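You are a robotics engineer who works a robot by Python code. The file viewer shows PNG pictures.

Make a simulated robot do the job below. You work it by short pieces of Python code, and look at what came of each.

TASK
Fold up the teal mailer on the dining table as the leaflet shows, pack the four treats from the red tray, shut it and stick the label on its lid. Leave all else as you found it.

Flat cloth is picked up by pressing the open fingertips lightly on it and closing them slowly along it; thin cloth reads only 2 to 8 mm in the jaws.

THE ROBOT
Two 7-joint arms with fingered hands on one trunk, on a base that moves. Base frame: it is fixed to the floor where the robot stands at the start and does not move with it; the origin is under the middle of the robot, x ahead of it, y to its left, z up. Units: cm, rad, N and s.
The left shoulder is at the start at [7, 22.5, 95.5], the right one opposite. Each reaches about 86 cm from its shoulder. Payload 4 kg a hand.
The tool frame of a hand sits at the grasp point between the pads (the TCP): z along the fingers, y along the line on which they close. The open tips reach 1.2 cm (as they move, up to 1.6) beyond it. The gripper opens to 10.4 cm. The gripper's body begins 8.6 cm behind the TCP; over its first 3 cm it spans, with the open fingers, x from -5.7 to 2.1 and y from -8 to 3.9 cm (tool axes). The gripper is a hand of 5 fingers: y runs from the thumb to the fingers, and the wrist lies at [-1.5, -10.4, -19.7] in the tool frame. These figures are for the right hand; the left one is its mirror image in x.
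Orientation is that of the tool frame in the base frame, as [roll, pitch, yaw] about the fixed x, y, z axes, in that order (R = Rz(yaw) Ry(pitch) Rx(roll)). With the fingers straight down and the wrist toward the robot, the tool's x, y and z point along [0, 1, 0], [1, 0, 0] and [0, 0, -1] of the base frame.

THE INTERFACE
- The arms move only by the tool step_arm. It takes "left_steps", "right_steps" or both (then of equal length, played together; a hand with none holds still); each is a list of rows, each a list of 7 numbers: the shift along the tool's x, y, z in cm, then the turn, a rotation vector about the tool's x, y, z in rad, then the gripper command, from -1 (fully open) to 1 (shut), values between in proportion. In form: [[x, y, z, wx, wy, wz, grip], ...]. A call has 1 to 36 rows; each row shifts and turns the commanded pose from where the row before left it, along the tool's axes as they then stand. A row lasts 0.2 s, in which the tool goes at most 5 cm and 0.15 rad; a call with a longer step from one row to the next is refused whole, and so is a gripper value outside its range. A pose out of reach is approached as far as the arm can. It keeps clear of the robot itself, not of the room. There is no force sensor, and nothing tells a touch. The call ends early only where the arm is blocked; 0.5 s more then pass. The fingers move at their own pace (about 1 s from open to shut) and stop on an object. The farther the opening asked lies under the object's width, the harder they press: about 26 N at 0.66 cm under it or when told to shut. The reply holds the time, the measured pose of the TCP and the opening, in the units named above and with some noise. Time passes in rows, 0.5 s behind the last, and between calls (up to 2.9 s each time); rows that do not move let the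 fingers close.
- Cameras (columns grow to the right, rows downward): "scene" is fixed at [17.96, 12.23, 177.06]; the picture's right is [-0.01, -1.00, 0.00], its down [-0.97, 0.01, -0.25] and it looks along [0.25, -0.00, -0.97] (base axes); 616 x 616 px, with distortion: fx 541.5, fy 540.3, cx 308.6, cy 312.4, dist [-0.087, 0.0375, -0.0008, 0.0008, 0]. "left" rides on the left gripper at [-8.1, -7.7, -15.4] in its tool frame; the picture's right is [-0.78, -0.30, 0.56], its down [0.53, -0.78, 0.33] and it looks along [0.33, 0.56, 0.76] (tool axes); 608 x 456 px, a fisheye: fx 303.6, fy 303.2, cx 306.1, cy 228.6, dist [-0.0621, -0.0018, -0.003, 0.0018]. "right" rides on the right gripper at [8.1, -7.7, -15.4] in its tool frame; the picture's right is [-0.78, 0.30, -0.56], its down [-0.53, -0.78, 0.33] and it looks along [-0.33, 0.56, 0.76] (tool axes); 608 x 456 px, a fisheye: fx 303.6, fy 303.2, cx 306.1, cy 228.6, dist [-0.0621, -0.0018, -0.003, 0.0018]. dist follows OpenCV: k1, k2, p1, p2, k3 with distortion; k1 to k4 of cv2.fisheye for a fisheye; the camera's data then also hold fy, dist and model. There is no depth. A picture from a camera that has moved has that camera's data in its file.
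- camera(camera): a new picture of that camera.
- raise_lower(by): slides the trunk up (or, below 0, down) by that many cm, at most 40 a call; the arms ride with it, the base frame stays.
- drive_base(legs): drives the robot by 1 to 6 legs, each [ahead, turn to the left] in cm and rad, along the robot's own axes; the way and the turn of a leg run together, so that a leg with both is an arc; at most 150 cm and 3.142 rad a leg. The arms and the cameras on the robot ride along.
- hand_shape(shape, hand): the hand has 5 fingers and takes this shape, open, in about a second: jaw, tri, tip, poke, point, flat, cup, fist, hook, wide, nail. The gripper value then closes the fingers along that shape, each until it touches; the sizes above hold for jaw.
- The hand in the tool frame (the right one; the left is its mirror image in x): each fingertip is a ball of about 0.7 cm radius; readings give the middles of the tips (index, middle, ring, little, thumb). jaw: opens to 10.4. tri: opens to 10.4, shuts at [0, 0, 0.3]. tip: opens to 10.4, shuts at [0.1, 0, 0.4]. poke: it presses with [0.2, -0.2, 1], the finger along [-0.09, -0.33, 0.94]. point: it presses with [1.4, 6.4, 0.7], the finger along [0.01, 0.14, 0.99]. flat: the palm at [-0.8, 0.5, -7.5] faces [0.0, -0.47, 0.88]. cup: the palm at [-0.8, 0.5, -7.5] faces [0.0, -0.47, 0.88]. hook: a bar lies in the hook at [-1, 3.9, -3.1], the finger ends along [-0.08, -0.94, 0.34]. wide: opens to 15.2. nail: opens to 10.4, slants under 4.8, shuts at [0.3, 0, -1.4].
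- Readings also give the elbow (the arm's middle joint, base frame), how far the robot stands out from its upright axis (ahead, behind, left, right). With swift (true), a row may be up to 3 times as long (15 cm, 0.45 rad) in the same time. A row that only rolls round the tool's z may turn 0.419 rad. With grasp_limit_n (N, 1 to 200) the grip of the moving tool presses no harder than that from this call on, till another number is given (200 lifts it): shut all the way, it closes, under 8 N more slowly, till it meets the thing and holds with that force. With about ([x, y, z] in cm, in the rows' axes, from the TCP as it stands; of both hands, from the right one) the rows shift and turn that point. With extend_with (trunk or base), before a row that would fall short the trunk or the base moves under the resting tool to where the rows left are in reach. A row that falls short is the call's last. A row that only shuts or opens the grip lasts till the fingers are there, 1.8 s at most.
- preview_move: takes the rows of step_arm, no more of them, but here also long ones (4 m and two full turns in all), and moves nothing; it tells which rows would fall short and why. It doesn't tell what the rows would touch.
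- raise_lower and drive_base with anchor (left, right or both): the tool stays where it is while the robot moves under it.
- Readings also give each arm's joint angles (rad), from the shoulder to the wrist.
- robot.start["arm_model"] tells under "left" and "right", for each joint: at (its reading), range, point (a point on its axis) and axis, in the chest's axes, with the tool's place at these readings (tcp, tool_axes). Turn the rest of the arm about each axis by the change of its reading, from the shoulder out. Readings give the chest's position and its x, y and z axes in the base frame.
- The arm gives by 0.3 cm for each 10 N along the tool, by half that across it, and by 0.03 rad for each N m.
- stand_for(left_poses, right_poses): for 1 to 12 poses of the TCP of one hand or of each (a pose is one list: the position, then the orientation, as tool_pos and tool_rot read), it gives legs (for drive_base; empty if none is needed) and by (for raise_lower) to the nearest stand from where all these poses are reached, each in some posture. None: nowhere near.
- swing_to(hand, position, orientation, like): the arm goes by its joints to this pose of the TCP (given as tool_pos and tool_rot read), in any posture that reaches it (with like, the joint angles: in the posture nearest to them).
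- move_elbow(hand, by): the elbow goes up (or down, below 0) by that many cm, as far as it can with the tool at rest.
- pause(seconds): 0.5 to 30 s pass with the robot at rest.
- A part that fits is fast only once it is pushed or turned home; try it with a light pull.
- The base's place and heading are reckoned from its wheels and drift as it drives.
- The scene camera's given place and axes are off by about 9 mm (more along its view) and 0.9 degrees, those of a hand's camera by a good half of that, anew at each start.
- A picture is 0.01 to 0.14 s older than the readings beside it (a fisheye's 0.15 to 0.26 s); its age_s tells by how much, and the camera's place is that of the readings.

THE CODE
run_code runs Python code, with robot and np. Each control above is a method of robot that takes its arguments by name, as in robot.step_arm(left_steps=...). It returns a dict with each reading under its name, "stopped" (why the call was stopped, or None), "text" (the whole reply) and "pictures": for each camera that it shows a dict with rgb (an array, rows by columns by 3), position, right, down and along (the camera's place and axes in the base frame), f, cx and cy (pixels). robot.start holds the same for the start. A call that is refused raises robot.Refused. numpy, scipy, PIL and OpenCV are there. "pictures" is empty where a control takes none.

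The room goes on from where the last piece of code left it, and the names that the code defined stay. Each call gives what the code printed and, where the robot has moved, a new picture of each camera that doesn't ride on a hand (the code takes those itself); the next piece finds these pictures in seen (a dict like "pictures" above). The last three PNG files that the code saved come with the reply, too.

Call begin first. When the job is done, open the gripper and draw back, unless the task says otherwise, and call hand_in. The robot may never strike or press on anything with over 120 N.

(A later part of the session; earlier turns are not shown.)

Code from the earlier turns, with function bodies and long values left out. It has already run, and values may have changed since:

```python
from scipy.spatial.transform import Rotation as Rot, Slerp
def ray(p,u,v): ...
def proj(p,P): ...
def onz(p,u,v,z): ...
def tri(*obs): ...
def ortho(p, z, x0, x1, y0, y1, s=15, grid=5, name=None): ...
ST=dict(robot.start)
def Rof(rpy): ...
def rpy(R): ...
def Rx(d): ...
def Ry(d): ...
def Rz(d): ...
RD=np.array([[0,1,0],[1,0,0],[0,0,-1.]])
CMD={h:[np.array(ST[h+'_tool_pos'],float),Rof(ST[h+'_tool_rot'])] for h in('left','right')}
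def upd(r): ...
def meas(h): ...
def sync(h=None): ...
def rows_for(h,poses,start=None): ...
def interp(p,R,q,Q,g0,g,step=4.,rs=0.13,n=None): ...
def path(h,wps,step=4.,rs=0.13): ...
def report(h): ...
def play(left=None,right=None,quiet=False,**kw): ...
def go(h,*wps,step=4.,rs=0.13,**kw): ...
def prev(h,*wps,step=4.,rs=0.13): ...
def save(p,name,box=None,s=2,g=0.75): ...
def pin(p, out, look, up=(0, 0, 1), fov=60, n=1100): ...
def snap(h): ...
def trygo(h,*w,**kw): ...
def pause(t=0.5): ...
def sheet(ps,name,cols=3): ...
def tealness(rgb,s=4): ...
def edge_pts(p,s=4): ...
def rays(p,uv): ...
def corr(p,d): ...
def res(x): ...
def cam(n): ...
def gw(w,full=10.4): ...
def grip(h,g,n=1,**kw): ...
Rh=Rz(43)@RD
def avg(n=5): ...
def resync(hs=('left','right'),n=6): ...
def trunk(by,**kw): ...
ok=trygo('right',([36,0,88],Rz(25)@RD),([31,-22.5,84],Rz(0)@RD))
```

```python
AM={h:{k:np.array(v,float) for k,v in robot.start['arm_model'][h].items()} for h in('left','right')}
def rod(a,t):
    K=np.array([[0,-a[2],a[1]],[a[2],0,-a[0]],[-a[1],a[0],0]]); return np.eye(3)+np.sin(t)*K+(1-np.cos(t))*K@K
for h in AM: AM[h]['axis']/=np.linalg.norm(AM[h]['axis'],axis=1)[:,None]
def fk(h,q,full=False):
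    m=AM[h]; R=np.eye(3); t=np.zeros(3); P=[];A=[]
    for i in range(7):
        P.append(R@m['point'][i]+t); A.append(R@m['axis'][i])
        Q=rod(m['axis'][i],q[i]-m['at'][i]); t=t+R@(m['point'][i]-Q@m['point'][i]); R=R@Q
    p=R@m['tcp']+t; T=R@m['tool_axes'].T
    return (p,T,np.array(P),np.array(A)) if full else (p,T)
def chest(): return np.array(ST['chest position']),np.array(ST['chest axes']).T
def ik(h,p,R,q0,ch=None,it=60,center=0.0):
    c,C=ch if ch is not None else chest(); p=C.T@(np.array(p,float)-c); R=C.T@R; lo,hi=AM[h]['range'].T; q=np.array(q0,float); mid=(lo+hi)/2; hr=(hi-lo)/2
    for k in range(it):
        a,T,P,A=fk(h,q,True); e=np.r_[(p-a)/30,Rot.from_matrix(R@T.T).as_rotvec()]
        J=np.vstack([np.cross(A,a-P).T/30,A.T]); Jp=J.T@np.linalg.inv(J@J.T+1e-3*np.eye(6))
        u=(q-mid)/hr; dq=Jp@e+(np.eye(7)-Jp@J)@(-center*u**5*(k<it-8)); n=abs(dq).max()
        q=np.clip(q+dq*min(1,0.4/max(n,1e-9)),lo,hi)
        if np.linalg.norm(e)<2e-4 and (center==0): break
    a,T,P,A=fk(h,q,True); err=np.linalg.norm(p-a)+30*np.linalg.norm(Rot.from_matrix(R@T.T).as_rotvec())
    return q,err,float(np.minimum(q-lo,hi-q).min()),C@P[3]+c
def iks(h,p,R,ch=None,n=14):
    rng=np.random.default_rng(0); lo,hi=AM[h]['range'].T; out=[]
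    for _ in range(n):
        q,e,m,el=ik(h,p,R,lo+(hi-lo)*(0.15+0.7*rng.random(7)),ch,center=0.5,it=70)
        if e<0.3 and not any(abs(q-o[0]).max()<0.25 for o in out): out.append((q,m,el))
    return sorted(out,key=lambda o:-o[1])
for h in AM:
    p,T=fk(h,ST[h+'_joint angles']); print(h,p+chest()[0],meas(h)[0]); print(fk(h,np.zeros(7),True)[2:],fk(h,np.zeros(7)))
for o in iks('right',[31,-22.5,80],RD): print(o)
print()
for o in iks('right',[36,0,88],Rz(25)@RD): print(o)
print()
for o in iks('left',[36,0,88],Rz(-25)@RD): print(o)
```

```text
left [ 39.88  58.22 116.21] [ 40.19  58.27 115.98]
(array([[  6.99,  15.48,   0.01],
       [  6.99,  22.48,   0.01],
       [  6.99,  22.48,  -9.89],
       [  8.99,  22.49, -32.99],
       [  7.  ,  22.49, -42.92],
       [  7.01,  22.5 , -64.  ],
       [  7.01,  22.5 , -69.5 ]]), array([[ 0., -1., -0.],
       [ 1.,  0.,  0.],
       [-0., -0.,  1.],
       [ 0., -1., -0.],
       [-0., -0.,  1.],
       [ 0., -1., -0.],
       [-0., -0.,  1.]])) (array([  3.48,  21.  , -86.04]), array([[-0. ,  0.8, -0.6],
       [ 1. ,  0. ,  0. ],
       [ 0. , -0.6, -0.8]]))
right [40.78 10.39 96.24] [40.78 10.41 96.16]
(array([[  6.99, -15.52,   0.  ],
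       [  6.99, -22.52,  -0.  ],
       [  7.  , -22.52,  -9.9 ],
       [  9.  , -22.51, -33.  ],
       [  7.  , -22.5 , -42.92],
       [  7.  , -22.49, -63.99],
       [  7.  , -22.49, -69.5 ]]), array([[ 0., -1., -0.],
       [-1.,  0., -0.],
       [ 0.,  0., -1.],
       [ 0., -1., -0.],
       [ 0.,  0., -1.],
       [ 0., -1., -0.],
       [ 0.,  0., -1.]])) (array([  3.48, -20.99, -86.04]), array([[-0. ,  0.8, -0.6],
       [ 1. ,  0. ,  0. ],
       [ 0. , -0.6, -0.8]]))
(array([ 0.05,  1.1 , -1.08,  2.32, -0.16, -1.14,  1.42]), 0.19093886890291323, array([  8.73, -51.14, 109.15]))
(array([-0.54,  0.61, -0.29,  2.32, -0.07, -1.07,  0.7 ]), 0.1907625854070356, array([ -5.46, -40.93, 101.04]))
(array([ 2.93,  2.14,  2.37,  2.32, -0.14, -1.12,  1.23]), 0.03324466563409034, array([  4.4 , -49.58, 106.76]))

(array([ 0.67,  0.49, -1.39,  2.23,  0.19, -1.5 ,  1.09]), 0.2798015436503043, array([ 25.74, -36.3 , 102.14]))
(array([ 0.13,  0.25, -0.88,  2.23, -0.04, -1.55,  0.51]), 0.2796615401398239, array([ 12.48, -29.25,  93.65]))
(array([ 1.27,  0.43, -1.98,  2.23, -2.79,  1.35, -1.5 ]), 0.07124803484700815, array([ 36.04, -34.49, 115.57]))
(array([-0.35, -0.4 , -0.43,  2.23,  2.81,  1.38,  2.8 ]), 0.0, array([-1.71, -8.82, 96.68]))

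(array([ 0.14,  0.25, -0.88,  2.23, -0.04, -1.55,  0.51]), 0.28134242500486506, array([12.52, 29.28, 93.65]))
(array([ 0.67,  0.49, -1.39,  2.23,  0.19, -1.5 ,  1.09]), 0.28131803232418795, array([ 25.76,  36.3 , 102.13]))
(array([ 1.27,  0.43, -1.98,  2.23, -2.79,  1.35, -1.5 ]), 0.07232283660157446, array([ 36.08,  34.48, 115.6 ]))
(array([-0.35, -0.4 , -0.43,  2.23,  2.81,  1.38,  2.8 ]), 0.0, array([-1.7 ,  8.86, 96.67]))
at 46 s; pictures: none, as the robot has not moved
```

```python
def reach(h,*w):
    ps=path(h,w)
    if len(ps)>36: ps=[ps[i] for i in np.linspace(0,len(ps)-1,36).astype(int)]
    t=robot.preview_move(**{h+'_steps':rows_for(h,ps)})['text']; return 'every row is in reach' in t,t.split('\n')[0][:300]
for xy,yw in [((31,-22),40),((31,-22),60),((30,-11),0),((30,-11),20),((30,-11),40),((38,-23),0),((38,-23),20),((31,-22),90)]:
    print(xy,yw,reach('right',([xy[0],xy[1],86],Rz(yw)@RD),([xy[0],xy[1],77],None)))
```

```text
(31, -22) 40 (True, 'every row is in reach')
(31, -22) 60 (True, 'every row is in reach')
(30, -11) 0 (False, 'right hand would fall short: row 8, 9, 10 (row 8: joint 3, 5 at its end (1 is at the shoulder); short by 1.1 cm and 0.0 rad; another posture of the arm reaches the last pose; with extend_with the robot looks for a place from which the rows are in reach)')
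(30, -11) 20 (False, 'right hand would fall short: row 6, 7, 8, 9, 10 (row 6: joint 5 at its end (1 is at the shoulder); short by 3.6 cm and 0.052 rad; another posture of the arm reaches the last pose; with extend_with the robot looks for a place from which the rows are in reach)')
(30, -11) 40 (False, 'right hand would fall short: row 9, 10 (row 9: joint 5, 7 at its end (1 is at the shoulder); short by 2.0 cm and 0.0 rad; another posture of the arm reaches the last pose; with extend_with the robot looks for a place from which the rows are in reach)')
(38, -23) 0 (False, 'right hand would fall short: row 8, 9, 10, 11, 12 (row 8: joint 5 at its end (1 is at the shoulder); short by 2.9 cm and 0.07 rad; another posture of the arm reaches the last pose; with extend_with the robot looks for a place from which the rows are in reach)')
(38, -23) 20 (True, 'every row is in reach')
(31, -22) 90 (False, 'right hand would fall short: row 8, 9 (row 8: joint 3, 7 at its end (1 is at the shoulder); short by 3.9 cm and 0.087 rad; another posture of the arm reaches the last pose; with extend_with the robot looks for a place from which the rows are in reach)')
at 46 s; pictures: scene
```

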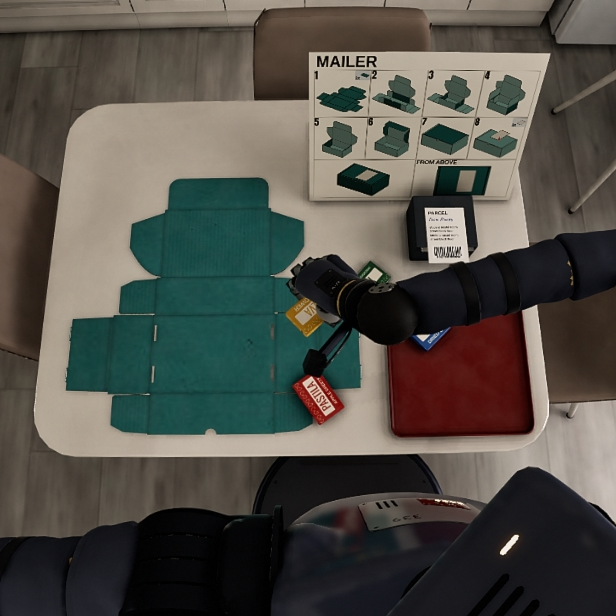

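```python
go('right',([38,-22.5,86],Rz(20)@RD)); go('right',([38,-22.5,77.15],None),step=1.2); save(cam('right'),'a.png')
grip('right',gw(7.5)); go('right',([38,-22.5,88],None),step=2); save(cam('right'),'b.png')
def swing(h,p,R,like=None):
    kw=dict(hand=h,position=[float(x) for x in p],orientation=[float(x) for x in rpy(R)])
    if like is not None: kw['like']=[float(x) for x in like]
    r=upd(robot.swing_to(**kw)); CMD[h]=[np.array(p,float),R.copy()]
    if r['stopped']: print('STOPPED',r['stopped']); sync(h)
    report(h)
go('right',([44,-15,108],Rz(20)@RD))
for o in iks('right',[44,-10,108],Rz(20)@RD): print(o)
```

```text
right pos [ 38.38 -22.05  85.97] err [ 0.38  0.45 -0.03] rerr [0.002, 0.003, 0.0] w 4.41 q [ 0.99  1.24 -1.74  2.29 -2.87  0.84 -1.94] elb [ 17.35 -53.44 118.38]
right pos [ 38.09 -22.55  77.18] err [ 0.09 -0.05  0.03] rerr [0.001, 0.001, 0.0] w 4.38 q [-0.08  0.93 -0.65  2.06 -2.86  0.81 -2.52] elb [  6.87 -48.2  104.52]
right pos [ 38.12 -22.53  77.17] err [ 0.12 -0.03  0.02] rerr [0.001, 0.001, 0.0] w 7.63 q [-0.08  0.93 -0.65  2.06 -2.87  0.81 -2.52] elb [  7.34 -48.18 104.84]
right pos [ 38.16 -22.42  88.05] err [0.16 0.08 0.05] rerr [0.001, 0.001, 0.0] w 7.63 q [ 0.01  1.08 -0.56  2.34 -2.67  1.03 -2.47] elb [  8.9  -51.14 109.28]
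right pos [ 44.18 -14.9  108.01] err [0.18 0.1  0.01] rerr [-0.001, 0.003, 0.0] w 7.63 q [ 0.85  0.76 -0.64  2.36 -2.23  1.75 -2.38] elb [ 26.63 -43.99 110.35]
(array([ 1.73,  0.84, -1.65,  2.34, -2.08,  1.28, -1.89]), 0.17594006928168548, array([ 30.23, -45.7 , 128.97]))
(array([ 1.54,  0.84, -1.45,  2.34,  1.03, -1.39,  1.18]), 0.17561342523428491, array([ 30.54, -45.64, 124.97]))
(array([-0.86,  2.47,  0.88,  2.34,  1.11, -0.87,  1.49]), 0.09522323587554649, array([ 28.11, -41.76, 142.03]))
(array([-0.85,  2.48,  0.87,  2.34, -2.03,  0.86, -1.64]), 0.08779965869429729, array([ 28.03, -41.57, 142.34]))
at 55 s; pictures: scene, a.png, b.png
```

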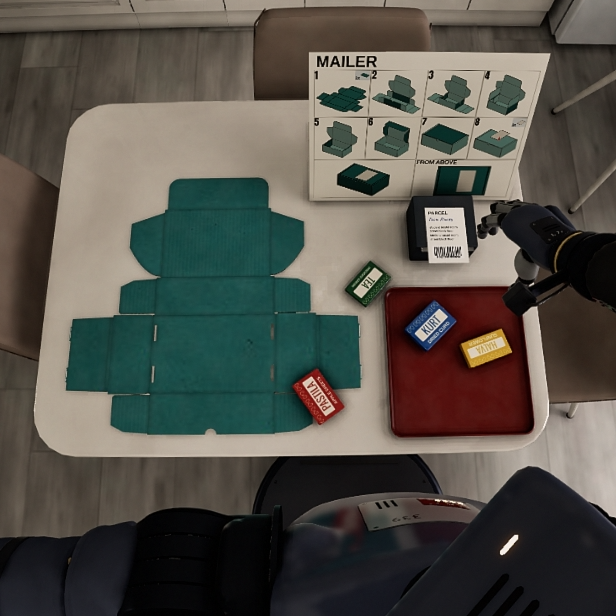

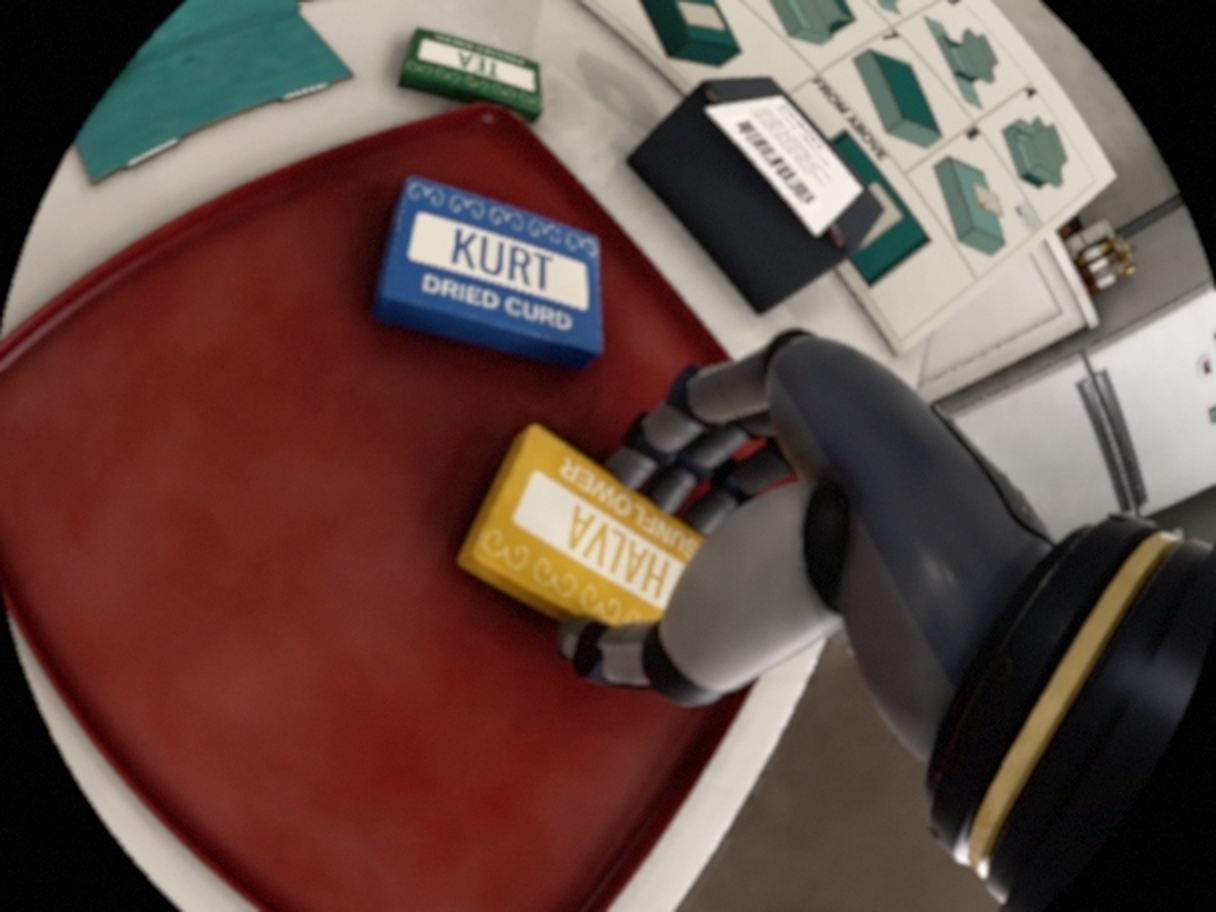

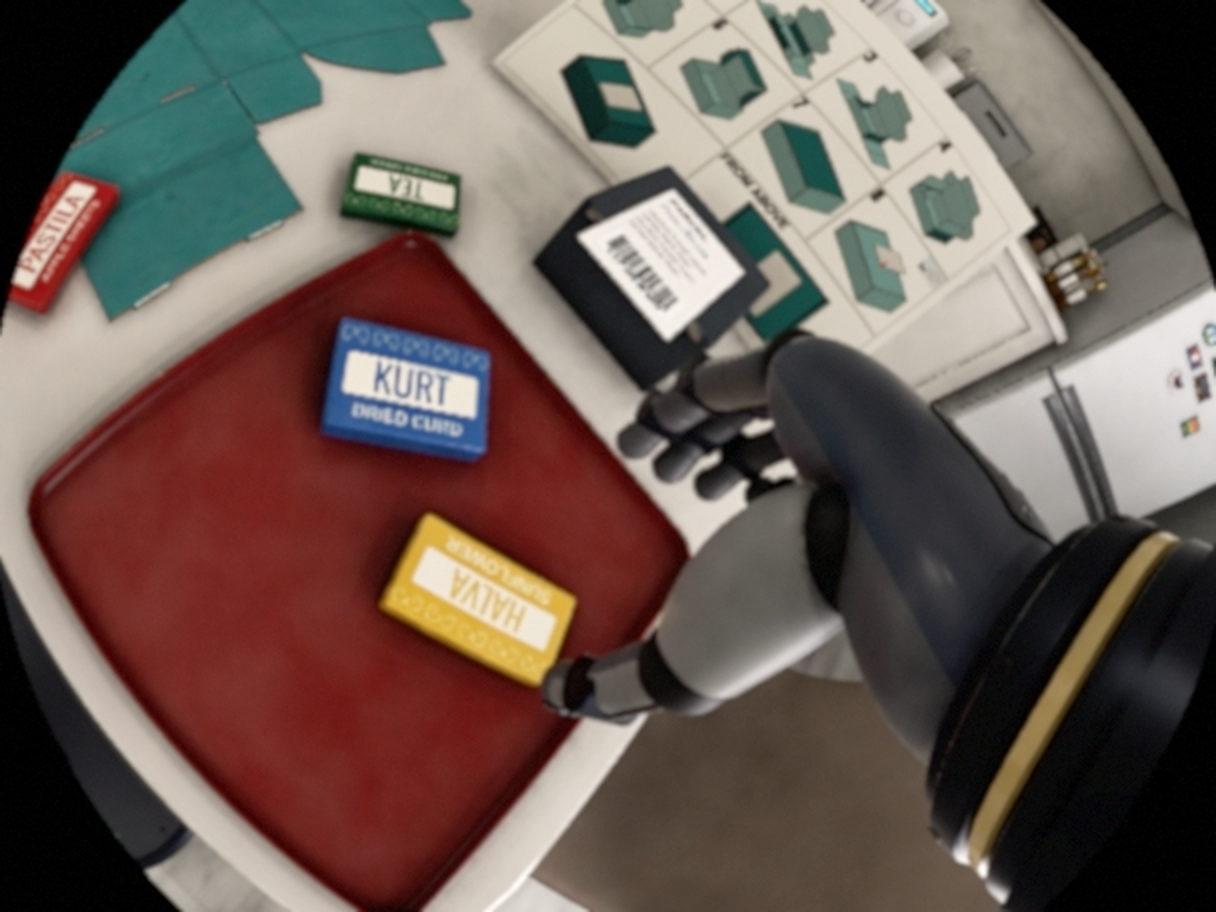

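```python
q,e,m,el=ik('right',[44,-10,106],Rz(20)@RD,[0.6,0.7,-0.8,2.2,0.7,-1.7,0.7]); print(q,e,m,el)
swing('right',[44,-10,106],Rz(20)@RD,q)
print(reach('right',([29,9.7,88],Rz(-55)@RD),([29,9.7,77],None)))
print(reach('right',([29,9.7,88],Rz(35)@RD),([29,9.7,77],None)))
print(reach('left',([29,9.7,90],Rz(-55)@RD),([29,9.7,77],None)))
print(reach('right',([50.8,0,88],Rz(48)@RD),([50.8,0,77],None)))
```

```text
[ 0.81  0.57 -0.72  2.34  0.73 -1.84  0.79] 1.3036000128181237e-06 0.16998138476224844 [ 28.79 -39.02 106.95]
right pos [ 44.08  -9.86 105.95] err [ 0.08  0.14 -0.05] rerr [-0.001, -0.001, 0.001] w 7.63 q [ 1.02  0.71 -0.96  2.34  0.84 -1.67  0.96] elb [ 30.01 -42.87 112.74]
(False, 'right hand would fall short: row 11 (row 11: joint 6, 7 at its end (1 is at the shoulder); short by 0.9 cm and 0.035 rad; the last pose is in reach with the trunk moved by -5.0 cm; with extend_with the robot looks for a place from which the rows are in reach)')
(True, 'every row is in reach')
(False, 'left hand would fall short: row 9, 10, 11, 12, 13, 14 (row 9: joint 4 at its end (1 is at the shoulder); short by 0.9 cm and 0.017 rad; another posture of the arm reaches the last pose; with extend_with the robot looks for a place from which the rows are in reach)')
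(True, 'every row is in reach')
at 60 s; pictures: scene
```

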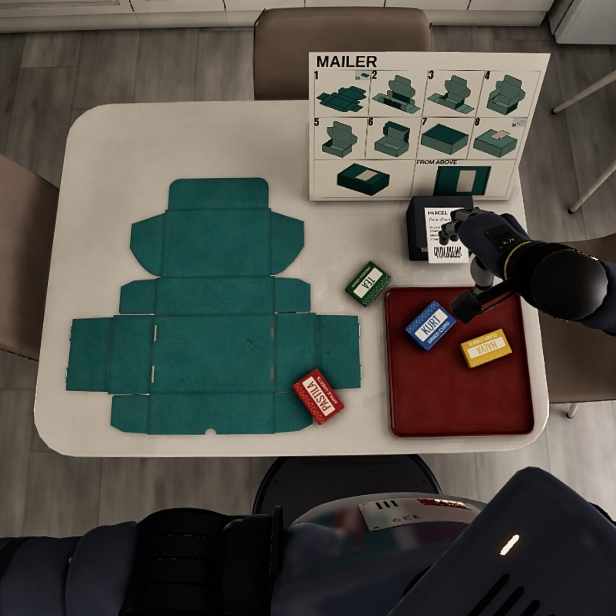

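```python
Rh=Rz(34.6)@RD; c=np.array([28.95,9.7,0])+0.4*Rh[:,0]
go('right',([c[0],c[1],86],Rh,-1)); go('right',([c[0],c[1],79],Rh),step=2)
p=cam('right'); 
def tips(h):
    p,R=meas(h); return p+np.array(ST[h+'_fingertips'])@R.T
print(tips('right')); save(p,'a.png'); ortho(p,77.1,20,40,0,20,s=30,grid=2,name='b.png')
```

```text
right pos [28.88 10.08 86.05] err [0.16 0.05 0.05] rerr [-0.0, -0.001, 0.0] w 9.72 q [ 0.68  0.19 -1.62  2.11  0.09 -1.56  1.15] elb [ 27.36 -26.67  99.89]
right pos [28.84  9.93 79.08] err [ 0.12 -0.1   0.08] rerr [-0.0, -0.001, 0.0] w 9.72 q [ 0.61  0.23 -1.69  1.95 -0.01 -1.37  1.19] elb [ 25.61 -28.14  98.8 ]
[[33.22 13.63 78.79]
 [34.31 12.44 78.62]
 [35.33 11.04 79.01]
 [35.79  9.6  80.88]
 [23.94  6.59 78.86]]
at 64 s; pictures: scene, a.png, b.png
```

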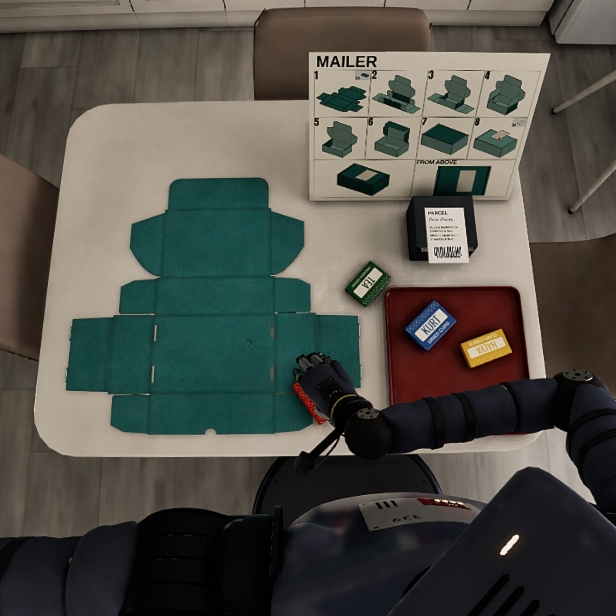

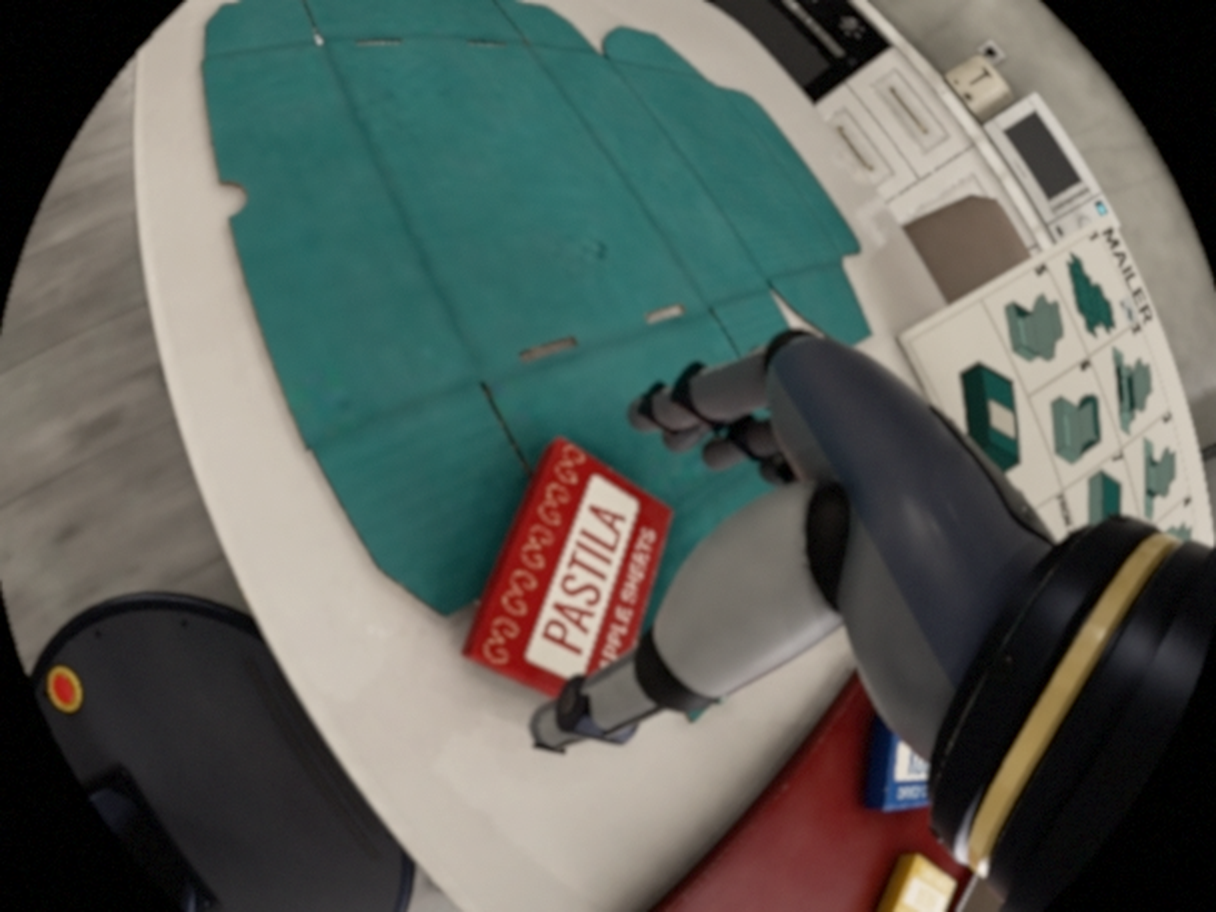

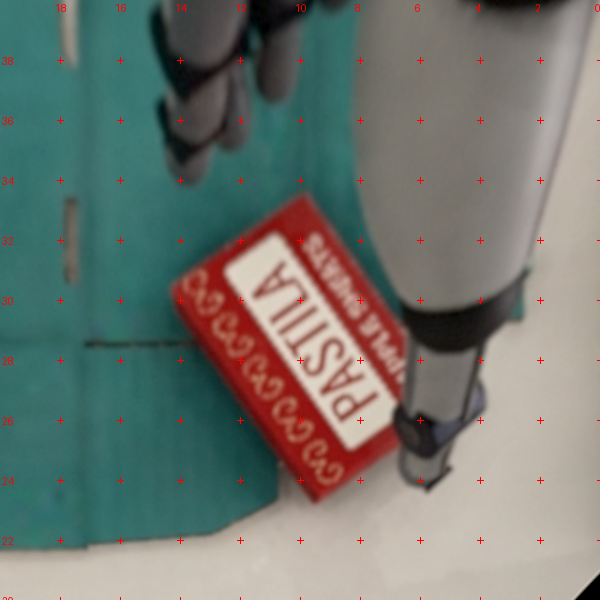

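```python
go('right',([28.6,9.9,76.7],Rh),step=1)
grip('right',1,grasp_limit_n=10)
go('right',([28.6,9.9,84],Rh),step=1.5)
if ST['right_gripper_width']>6 and trygo('right',([31,-11,84],Rz(50)@RD)) and trygo('right',([31,-11,77.1],None),step=1.2):
    save(cam('right'),'a.png')
    grip('right',-1,n=2); go('right',([31,-11,87],None),step=2)
    Rh=Rz(48)@RD
    trygo('right',([50.7,0.2,87],Rh,gw(8))); go('right',([50.7,0.2,79.5],Rh),step=2)
    p=cam('right'); print(tips('right')); ortho(p,76.6,40,60,-10,10,s=30,grid=2,name='b.png')
```

```text
right pos [28.72  9.96 76.83] err [0.12 0.06 0.13] rerr [0.001, 0.0, 0.0] w 9.72 q [ 0.58  0.23 -1.7   1.89 -0.05 -1.31  1.2 ] elb [ 24.43 -28.08  98.16]
right pos [28.73  9.98 76.81] err [0.13 0.08 0.11] rerr [0.001, -0.003, 0.0] w 9.13 q [ 0.58  0.23 -1.7   1.89 -0.05 -1.31  1.2 ] elb [ 24.43 -28.08  98.16]
right pos [28.59  9.91 84.27] err [-0.01  0.01  0.27] rerr [0.001, -0.003, 0.0] w 6.08 q [ 0.66  0.22 -1.64  2.08  0.05 -1.51  1.16] elb [ 26.82 -27.37  99.69]
right pos [ 30.87 -10.91  84.03] err [-0.13  0.09  0.03] rerr [0.004, -0.001, 0.002] w 0.21 q [ 0.83  1.01 -1.72  2.34  0.25 -0.83  0.83] elb [ 20.69 -49.33 112.29]
right pos [ 30.88 -10.95  77.07] err [-0.12  0.05 -0.03] rerr [0.004, 0.001, -0.001] w 0.02 q [ 0.71  0.94 -1.74  2.14  0.09 -0.71  0.89] elb [ 20.39 -47.93 109.46]
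right pos [ 30.87 -10.94  77.12] err [-0.13  0.06  0.02] rerr [0.004, 0.001, -0.001] w 9.75 q [ 0.71  0.94 -1.74  2.14  0.1  -0.71  0.89] elb [ 20.39 -47.93 109.46]
right pos [ 30.93 -11.1   86.99] err [-0.07 -0.1  -0.01] rerr [0.001, 0.0, -0.004] w 9.75 q [ 0.9   1.04 -1.72  2.42  0.33 -0.88  0.82] elb [ 21.33 -49.9  113.88]
right pos [50.43  0.17 87.06] err [-0.27 -0.03  0.06] rerr [-0.003, 0.005, 0.0] w 7.9 q [ 1.16  0.52 -1.64  1.74  0.81 -0.81  0.61] elb [ 34.33 -37.16 113.36]
right pos [50.63  0.03 79.5 ] err [-0.07 -0.17  0.  ] rerr [-0.001, 0.004, 0.0] w 7.9 q [ 1.04  0.46 -1.68  1.57  0.71 -0.67  0.59] elb [ 33.12 -35.41 110.18]
[[53.36  3.95 79.02]
 [54.62  2.76 79.07]
 [55.83  1.76 79.46]
 [56.8   0.54 80.78]
 [47.42 -3.48 79.21]]
at 84 s; pictures: scene, a.png, b.png
```

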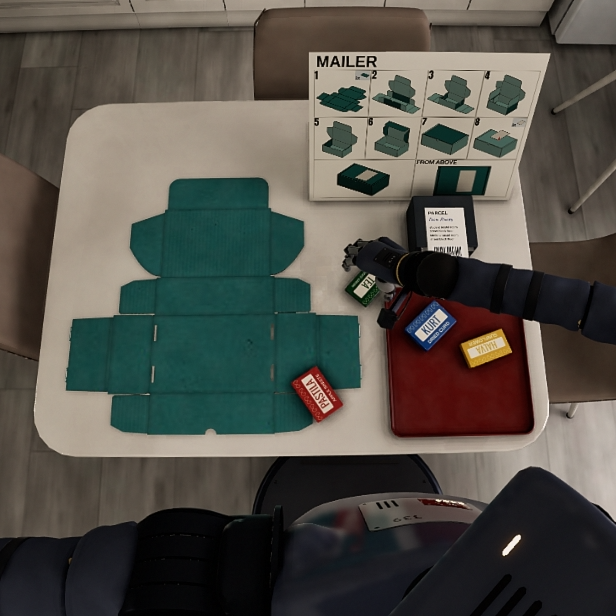

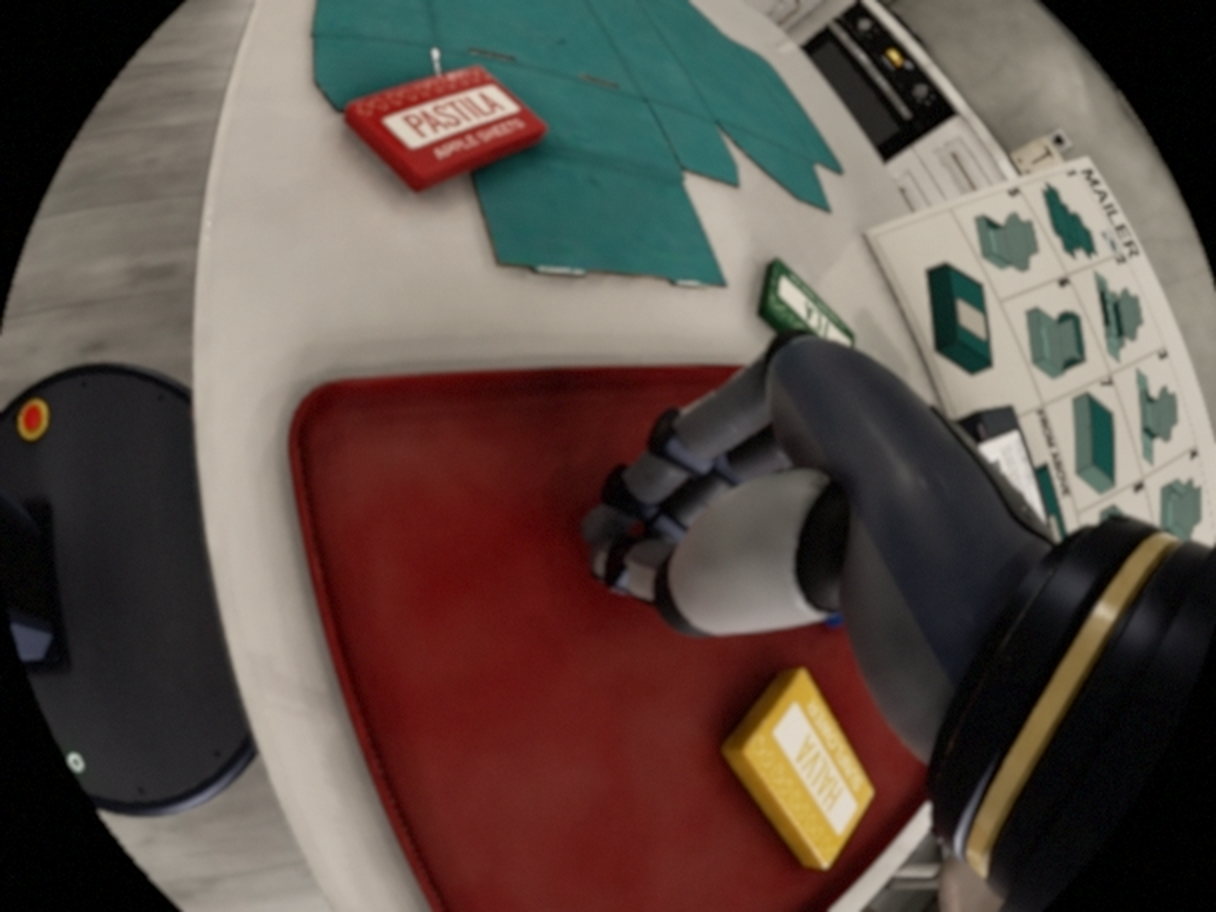

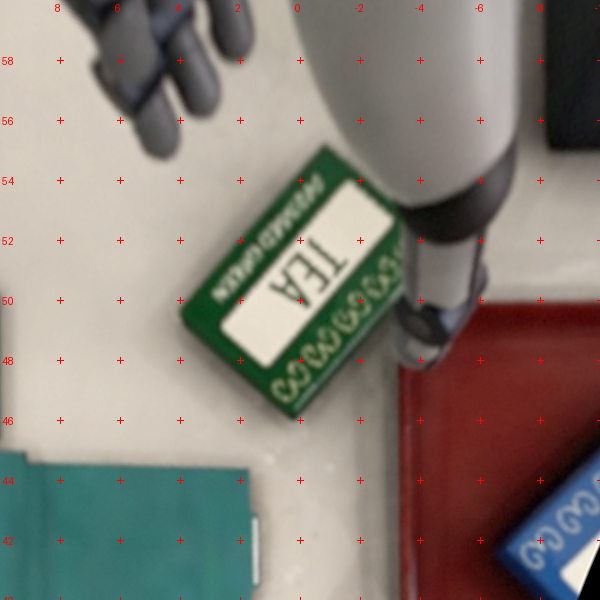

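```python
def close(h,n=10,g=1,tries=8):
    grip(h,g,grasp_limit_n=n,quiet=True); w=ST[h+'_gripper_width']; ws=[w]
    for _ in range(tries):
        pause(0.6); w2=ST[h+'_gripper_width']; ws.append(w2)
        if abs(w2-w)<0.06: break
        w=w2
    print(h,'closing',ws); return ws[-1]
Rh=Rz(-42)@RD; c=np.array([50.65,-0.1,0])+0.5*Rh[:,0]
go('right',([c[0],c[1],83],None,-1))
if trygo('right',([c[0],c[1],83],Rh)) and trygo('right',([c[0],c[1],76.4],Rh),step=1.5):
    print(tips('right')); w=close('right')
    go('right',([c[0],c[1],83],Rh),step=1.2); save(cam('right'),'a.png')
```

```text
right pos [50.99  0.11 82.74] err [ 0.01 -0.16 -0.26] rerr [-0.004, 0.001, 0.0] w 10.19 q [ 1.09  0.48 -1.66  1.64  0.76 -0.73  0.59] elb [ 33.66 -36.2  111.65]
right pos [50.97  0.39 83.1 ] err [-0.01  0.12  0.1 ] rerr [0.004, 0.003, 0.005] w 10.19 q [ 0.82  0.07 -1.34  1.44  0.2  -1.84  1.9 ] elb [ 31.43 -23.05 103.28]
right pos [51.08  0.24 76.44] err [ 0.1  -0.03  0.04] rerr [0.0, -0.004, -0.002] w 10.19 q [ 0.74  0.04 -1.37  1.26  0.13 -1.68  1.93] elb [ 29.65 -21.84 101.43]
[[55.77 -3.18 76.17]
 [54.73 -4.58 76.06]
 [53.67 -5.71 76.51]
 [52.4  -6.8  78.36]
 [46.72  4.25 76.18]]
right closing [7.52, 7.6, 7.57]
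right pos [51.    0.28 82.88] err [ 0.02  0.01 -0.12] rerr [0.002, 0.001, 0.002] w 7.47 q [ 0.81  0.07 -1.32  1.44  0.18 -1.84  1.89] elb [ 31.05 -22.88 103.01]
at 93 s; pictures: scene, a.png
```

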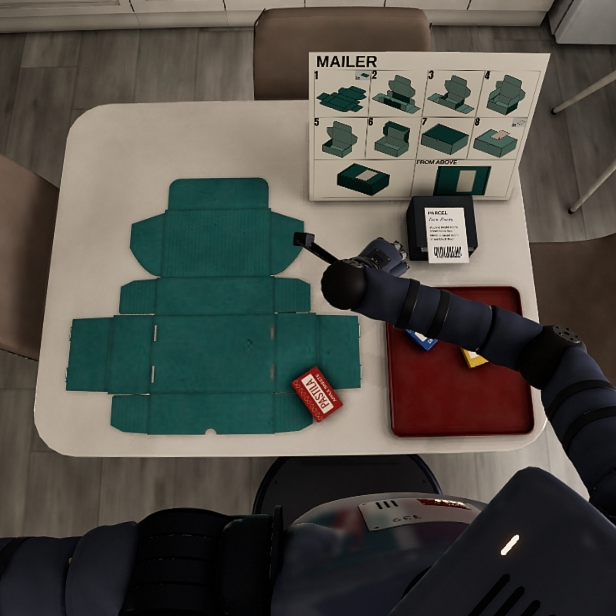

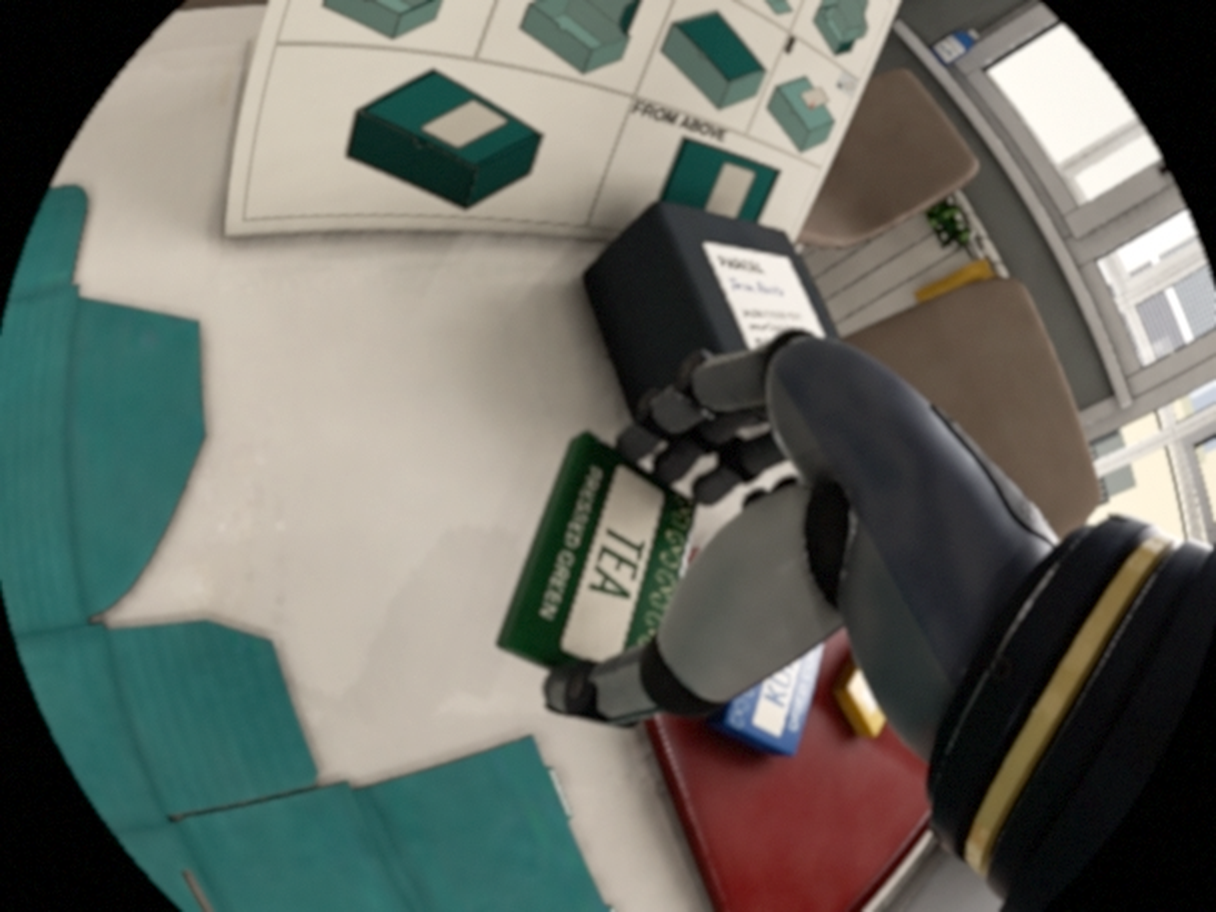

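```python
if trygo('right',([42,-8,84],Rz(20)@RD),([29,-21,82],Rz(80)@RD)) and trygo('right',([29,-21,76.85],None),step=1.2):
    grip('right',gw(9.6),n=3); print(tips('right')); go('right',([29,-21,82],None),step=2)
    Rh=Rz(34.6)@RD
    trygo('right',([29.1,10.2,83],Rh,-1)); go('right',([29.1,10.2,79],Rh),step=2)
    p=cam('right'); print(tips('right')); ortho(p,77.1,20,40,0,20,s=30,grid=2,name='b.png')
```

```text
right pos [ 28.88 -21.1   82.  ] err [-0.12 -0.1   0.  ] rerr [0.005, -0.003, -0.002] w 7.36 q [ 1.45  1.2  -2.41  2.16  1.25 -0.23 -0.49] elb [ 19.76 -52.87 122.77]
right pos [ 29.04 -20.92  77.11] err [0.04 0.08 0.26] rerr [0.006, -0.005, -0.003] w 7.32 q [ 1.23  1.14 -2.28  2.04  1.23 -0.18 -0.52] elb [ 20.87 -51.89 119.08]
right pos [ 29.05 -21.08  76.91] err [ 0.05 -0.08  0.06] rerr [0.004, -0.001, -0.002] w 9.51 q [ 1.23  1.14 -2.28  2.03  1.23 -0.18 -0.52] elb [ 20.98 -51.84 118.81]
[[ 29.5  -15.54  76.52]
 [ 31.1  -15.85  76.48]
 [ 32.75 -16.02  76.9 ]
 [ 34.17 -16.47  78.73]
 [ 28.14 -26.62  76.63]]
right pos [ 28.84 -20.96  82.06] err [-0.16  0.04  0.06] rerr [0.004, -0.001, -0.002] w 9.51 q [ 1.27  1.27 -2.16  2.18  1.32 -0.34 -0.59] elb [ 17.58 -53.6  120.79]
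right pos [28.96 10.35 82.94] err [-0.14  0.15 -0.06] rerr [-0.003, 0.001, -0.001] w 9.8 q [ 0.47  0.2  -1.49  2.03 -0.04 -1.48  0.97] elb [ 21.78 -27.37  96.48]
right pos [28.91 10.28 78.87] err [-0.19  0.08 -0.13] rerr [-0.005, -0.0, 0.001] w 9.8 q [ 0.44  0.22 -1.53  1.93 -0.09 -1.36  1.01] elb [ 21.12 -27.56  96.12]
[[33.38 14.04 78.56]
 [34.35 12.74 78.49]
 [35.35 11.36 78.94]
 [35.86  9.99 80.66]
 [24.02  6.86 78.62]]
at 104 s; pictures: scene, b.png
```

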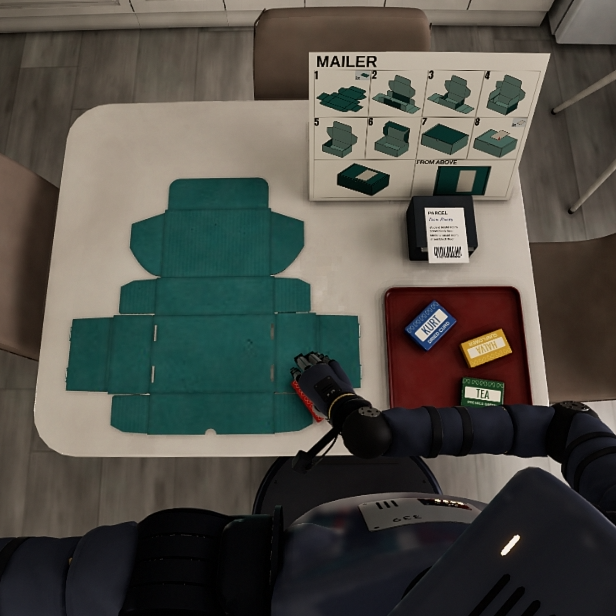

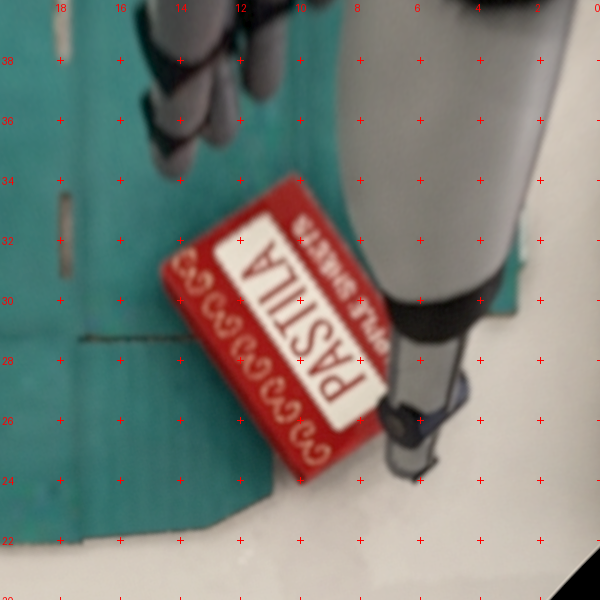

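```python
go('right',([29.25,10.45,76.5],Rh),step=1)
w=close('right',10); print(ST['right_fingertips'])
go('right',([29.25,10.45,79],Rh),step=0.8); pause(1); print(ST['right_gripper_width']); save(cam('right'),'a.png')
```

```text
right pos [29.08 10.54 76.4 ] err [-0.17  0.09 -0.1 ] rerr [-0.003, 0.001, 0.001] w 9.8 q [ 0.42  0.22 -1.54  1.85 -0.11 -1.28  1.02] elb [ 20.52 -27.74  95.81]
right closing [8.78, 8.87, 8.91]
[[0.67, 5.17, 0.5], [-1.09, 4.98, 0.41], [-2.83, 4.9, 0.03], [-4.21, 4.66, -1.36], [0.11, -5.18, 0.3]]
right pos [29.07 10.51 78.98] err [-0.18  0.06 -0.02] rerr [-0.003, 0.0, 0.001] w 8.85 q [ 0.45  0.22 -1.53  1.93 -0.08 -1.35  1.01] elb [ 21.43 -27.8   96.  ]
8.84
at 112 s; pictures: scene, a.png
```

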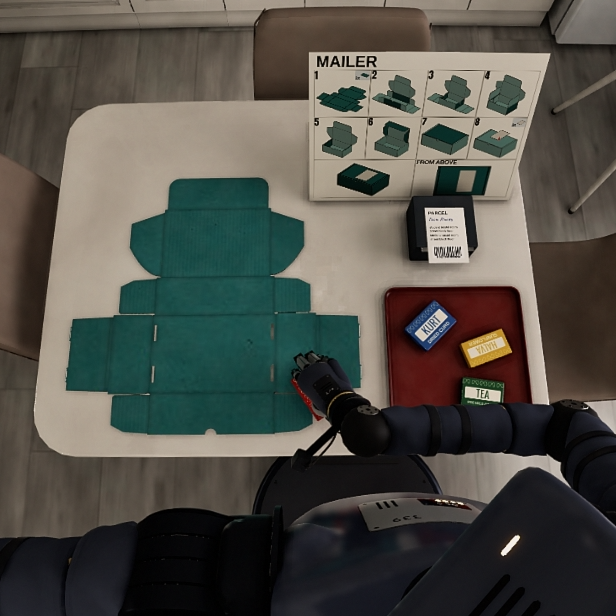

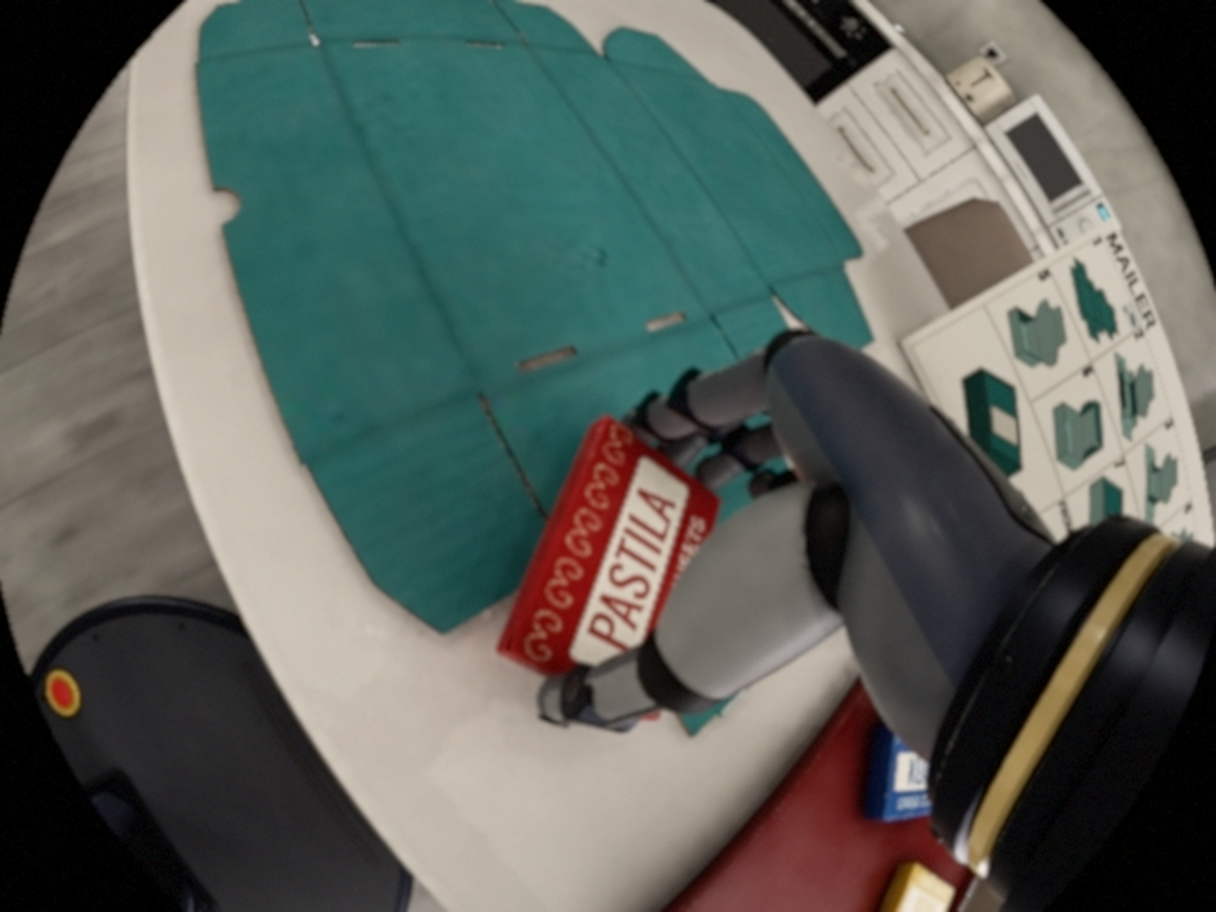

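```python
if trygo('right',([30,3,80],None),([30.5,-10,80],Rz(25)@RD),step=2.5):
    if ST['right_gripper_width']>8:
        go('right',([30.5,-10,76.8],None),step=0.8); grip('right',-1,n=3); print(tips('right'))
        go('right',([31,-10,84],None),step=1.5); save(cam('right'),'a.png')
        trygo('right',([42,-12,98],Rz(20)@RD))
```

```text
right pos [30.57 -9.96 79.91] err [ 0.07  0.04 -0.09] rerr [0.006, 0.002, 0.001] w 8.71 q [ 0.38  0.85 -1.42  2.28 -0.08 -1.15  1.12] elb [ 15.77 -45.93 104.06]
right pos [30.4  -9.94 76.74] err [-0.1   0.06 -0.06] rerr [0.004, 0.004, 0.001] w 8.71 q [ 0.36  0.83 -1.45  2.18 -0.14 -1.08  1.16] elb [ 15.9  -45.44 103.45]
right pos [30.4  -9.95 76.78] err [-0.1   0.05 -0.02] rerr [0.002, 0.0, 0.003] w 9.55 q [ 0.36  0.83 -1.45  2.18 -0.14 -1.08  1.16] elb [ 15.9  -45.44 103.45]
[[ 35.47  -6.89  76.42]
 [ 36.15  -8.45  76.38]
 [ 37.05  -9.96  76.82]
 [ 37.27 -11.49  78.5 ]
 [ 25.02 -12.48  76.69]]
right pos [ 31.13 -10.11  84.1 ] err [ 0.13 -0.11  0.1 ] rerr [0.003, 0.003, 0.003] w 9.55 q [ 0.46  0.87 -1.4   2.39  0.02 -1.25  1.1 ] elb [ 17.28 -46.27 105.19]
right pos [ 41.97 -11.81  98.06] err [-0.03  0.19  0.06] rerr [0.004, 0.004, 0.002] w 9.55 q [ 0.85  0.85 -1.1   2.39  0.65 -1.46  0.98] elb [ 25.02 -45.97 110.84]
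at 121 s; pictures: scene, a.png
```

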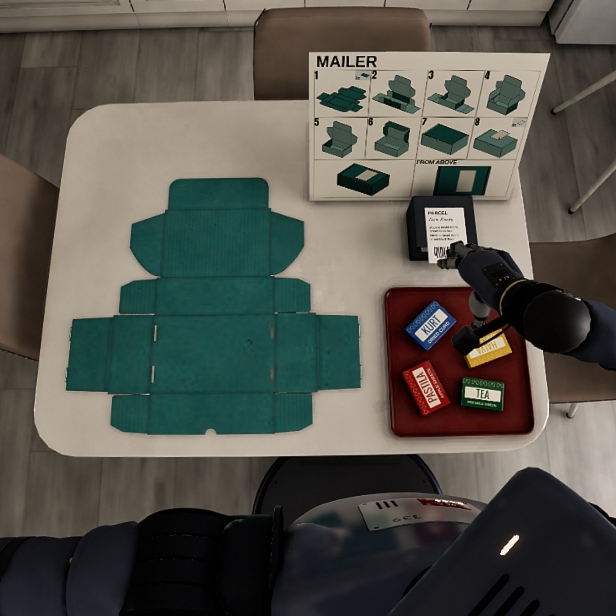

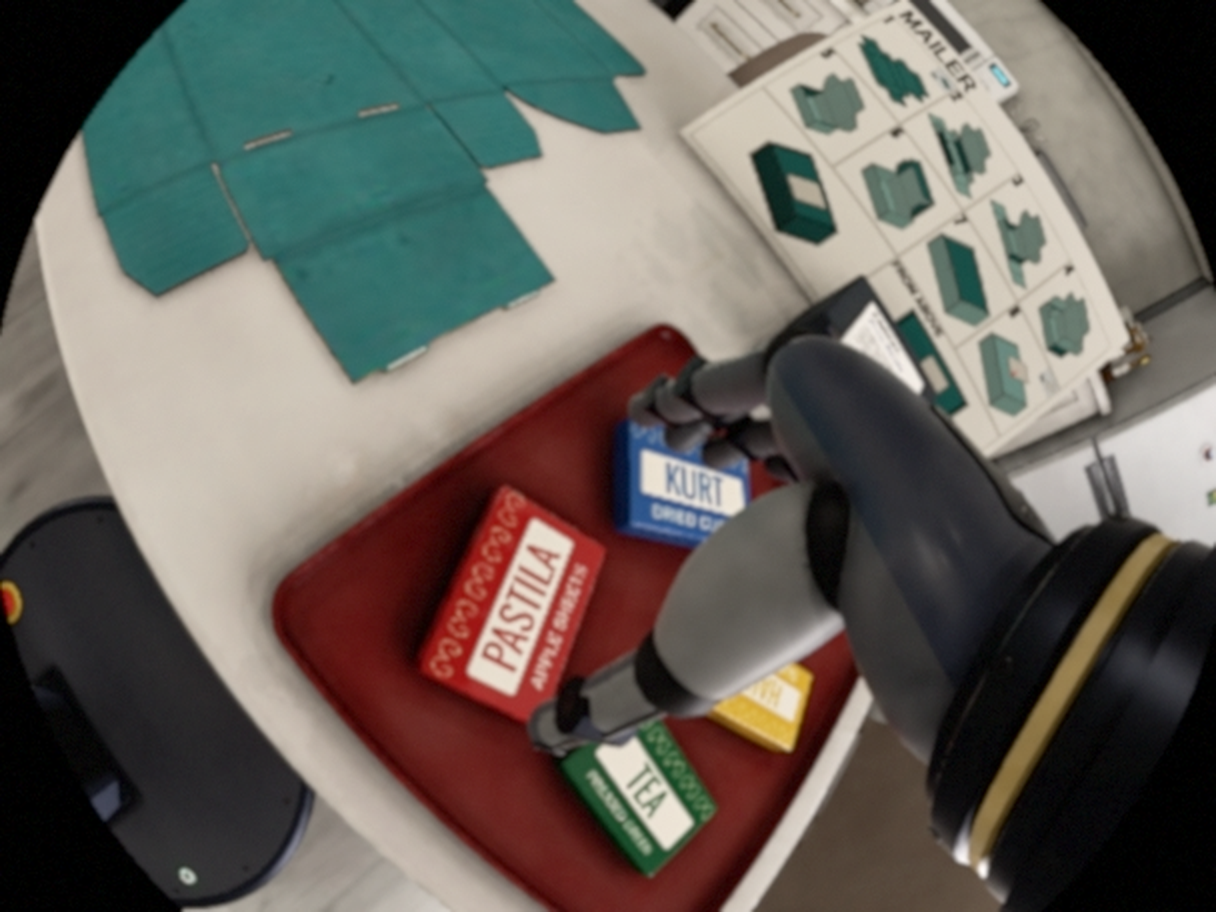

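```python
for w in [([5,72,105],Ry(25)@Rz(100)@RD),([10,70,100],Ry(20)@Rz(80)@RD),([15,68,100],Ry(30)@Rz(45)@RD),([15,65,100],Ry(30)@RD)]:
    ok,t=reach('left',w); print(ok,t)
```

```text
True every row is in reach
True every row is in reach
True every row is in reach
True every row is in reach
at 124 s; pictures: scene
```

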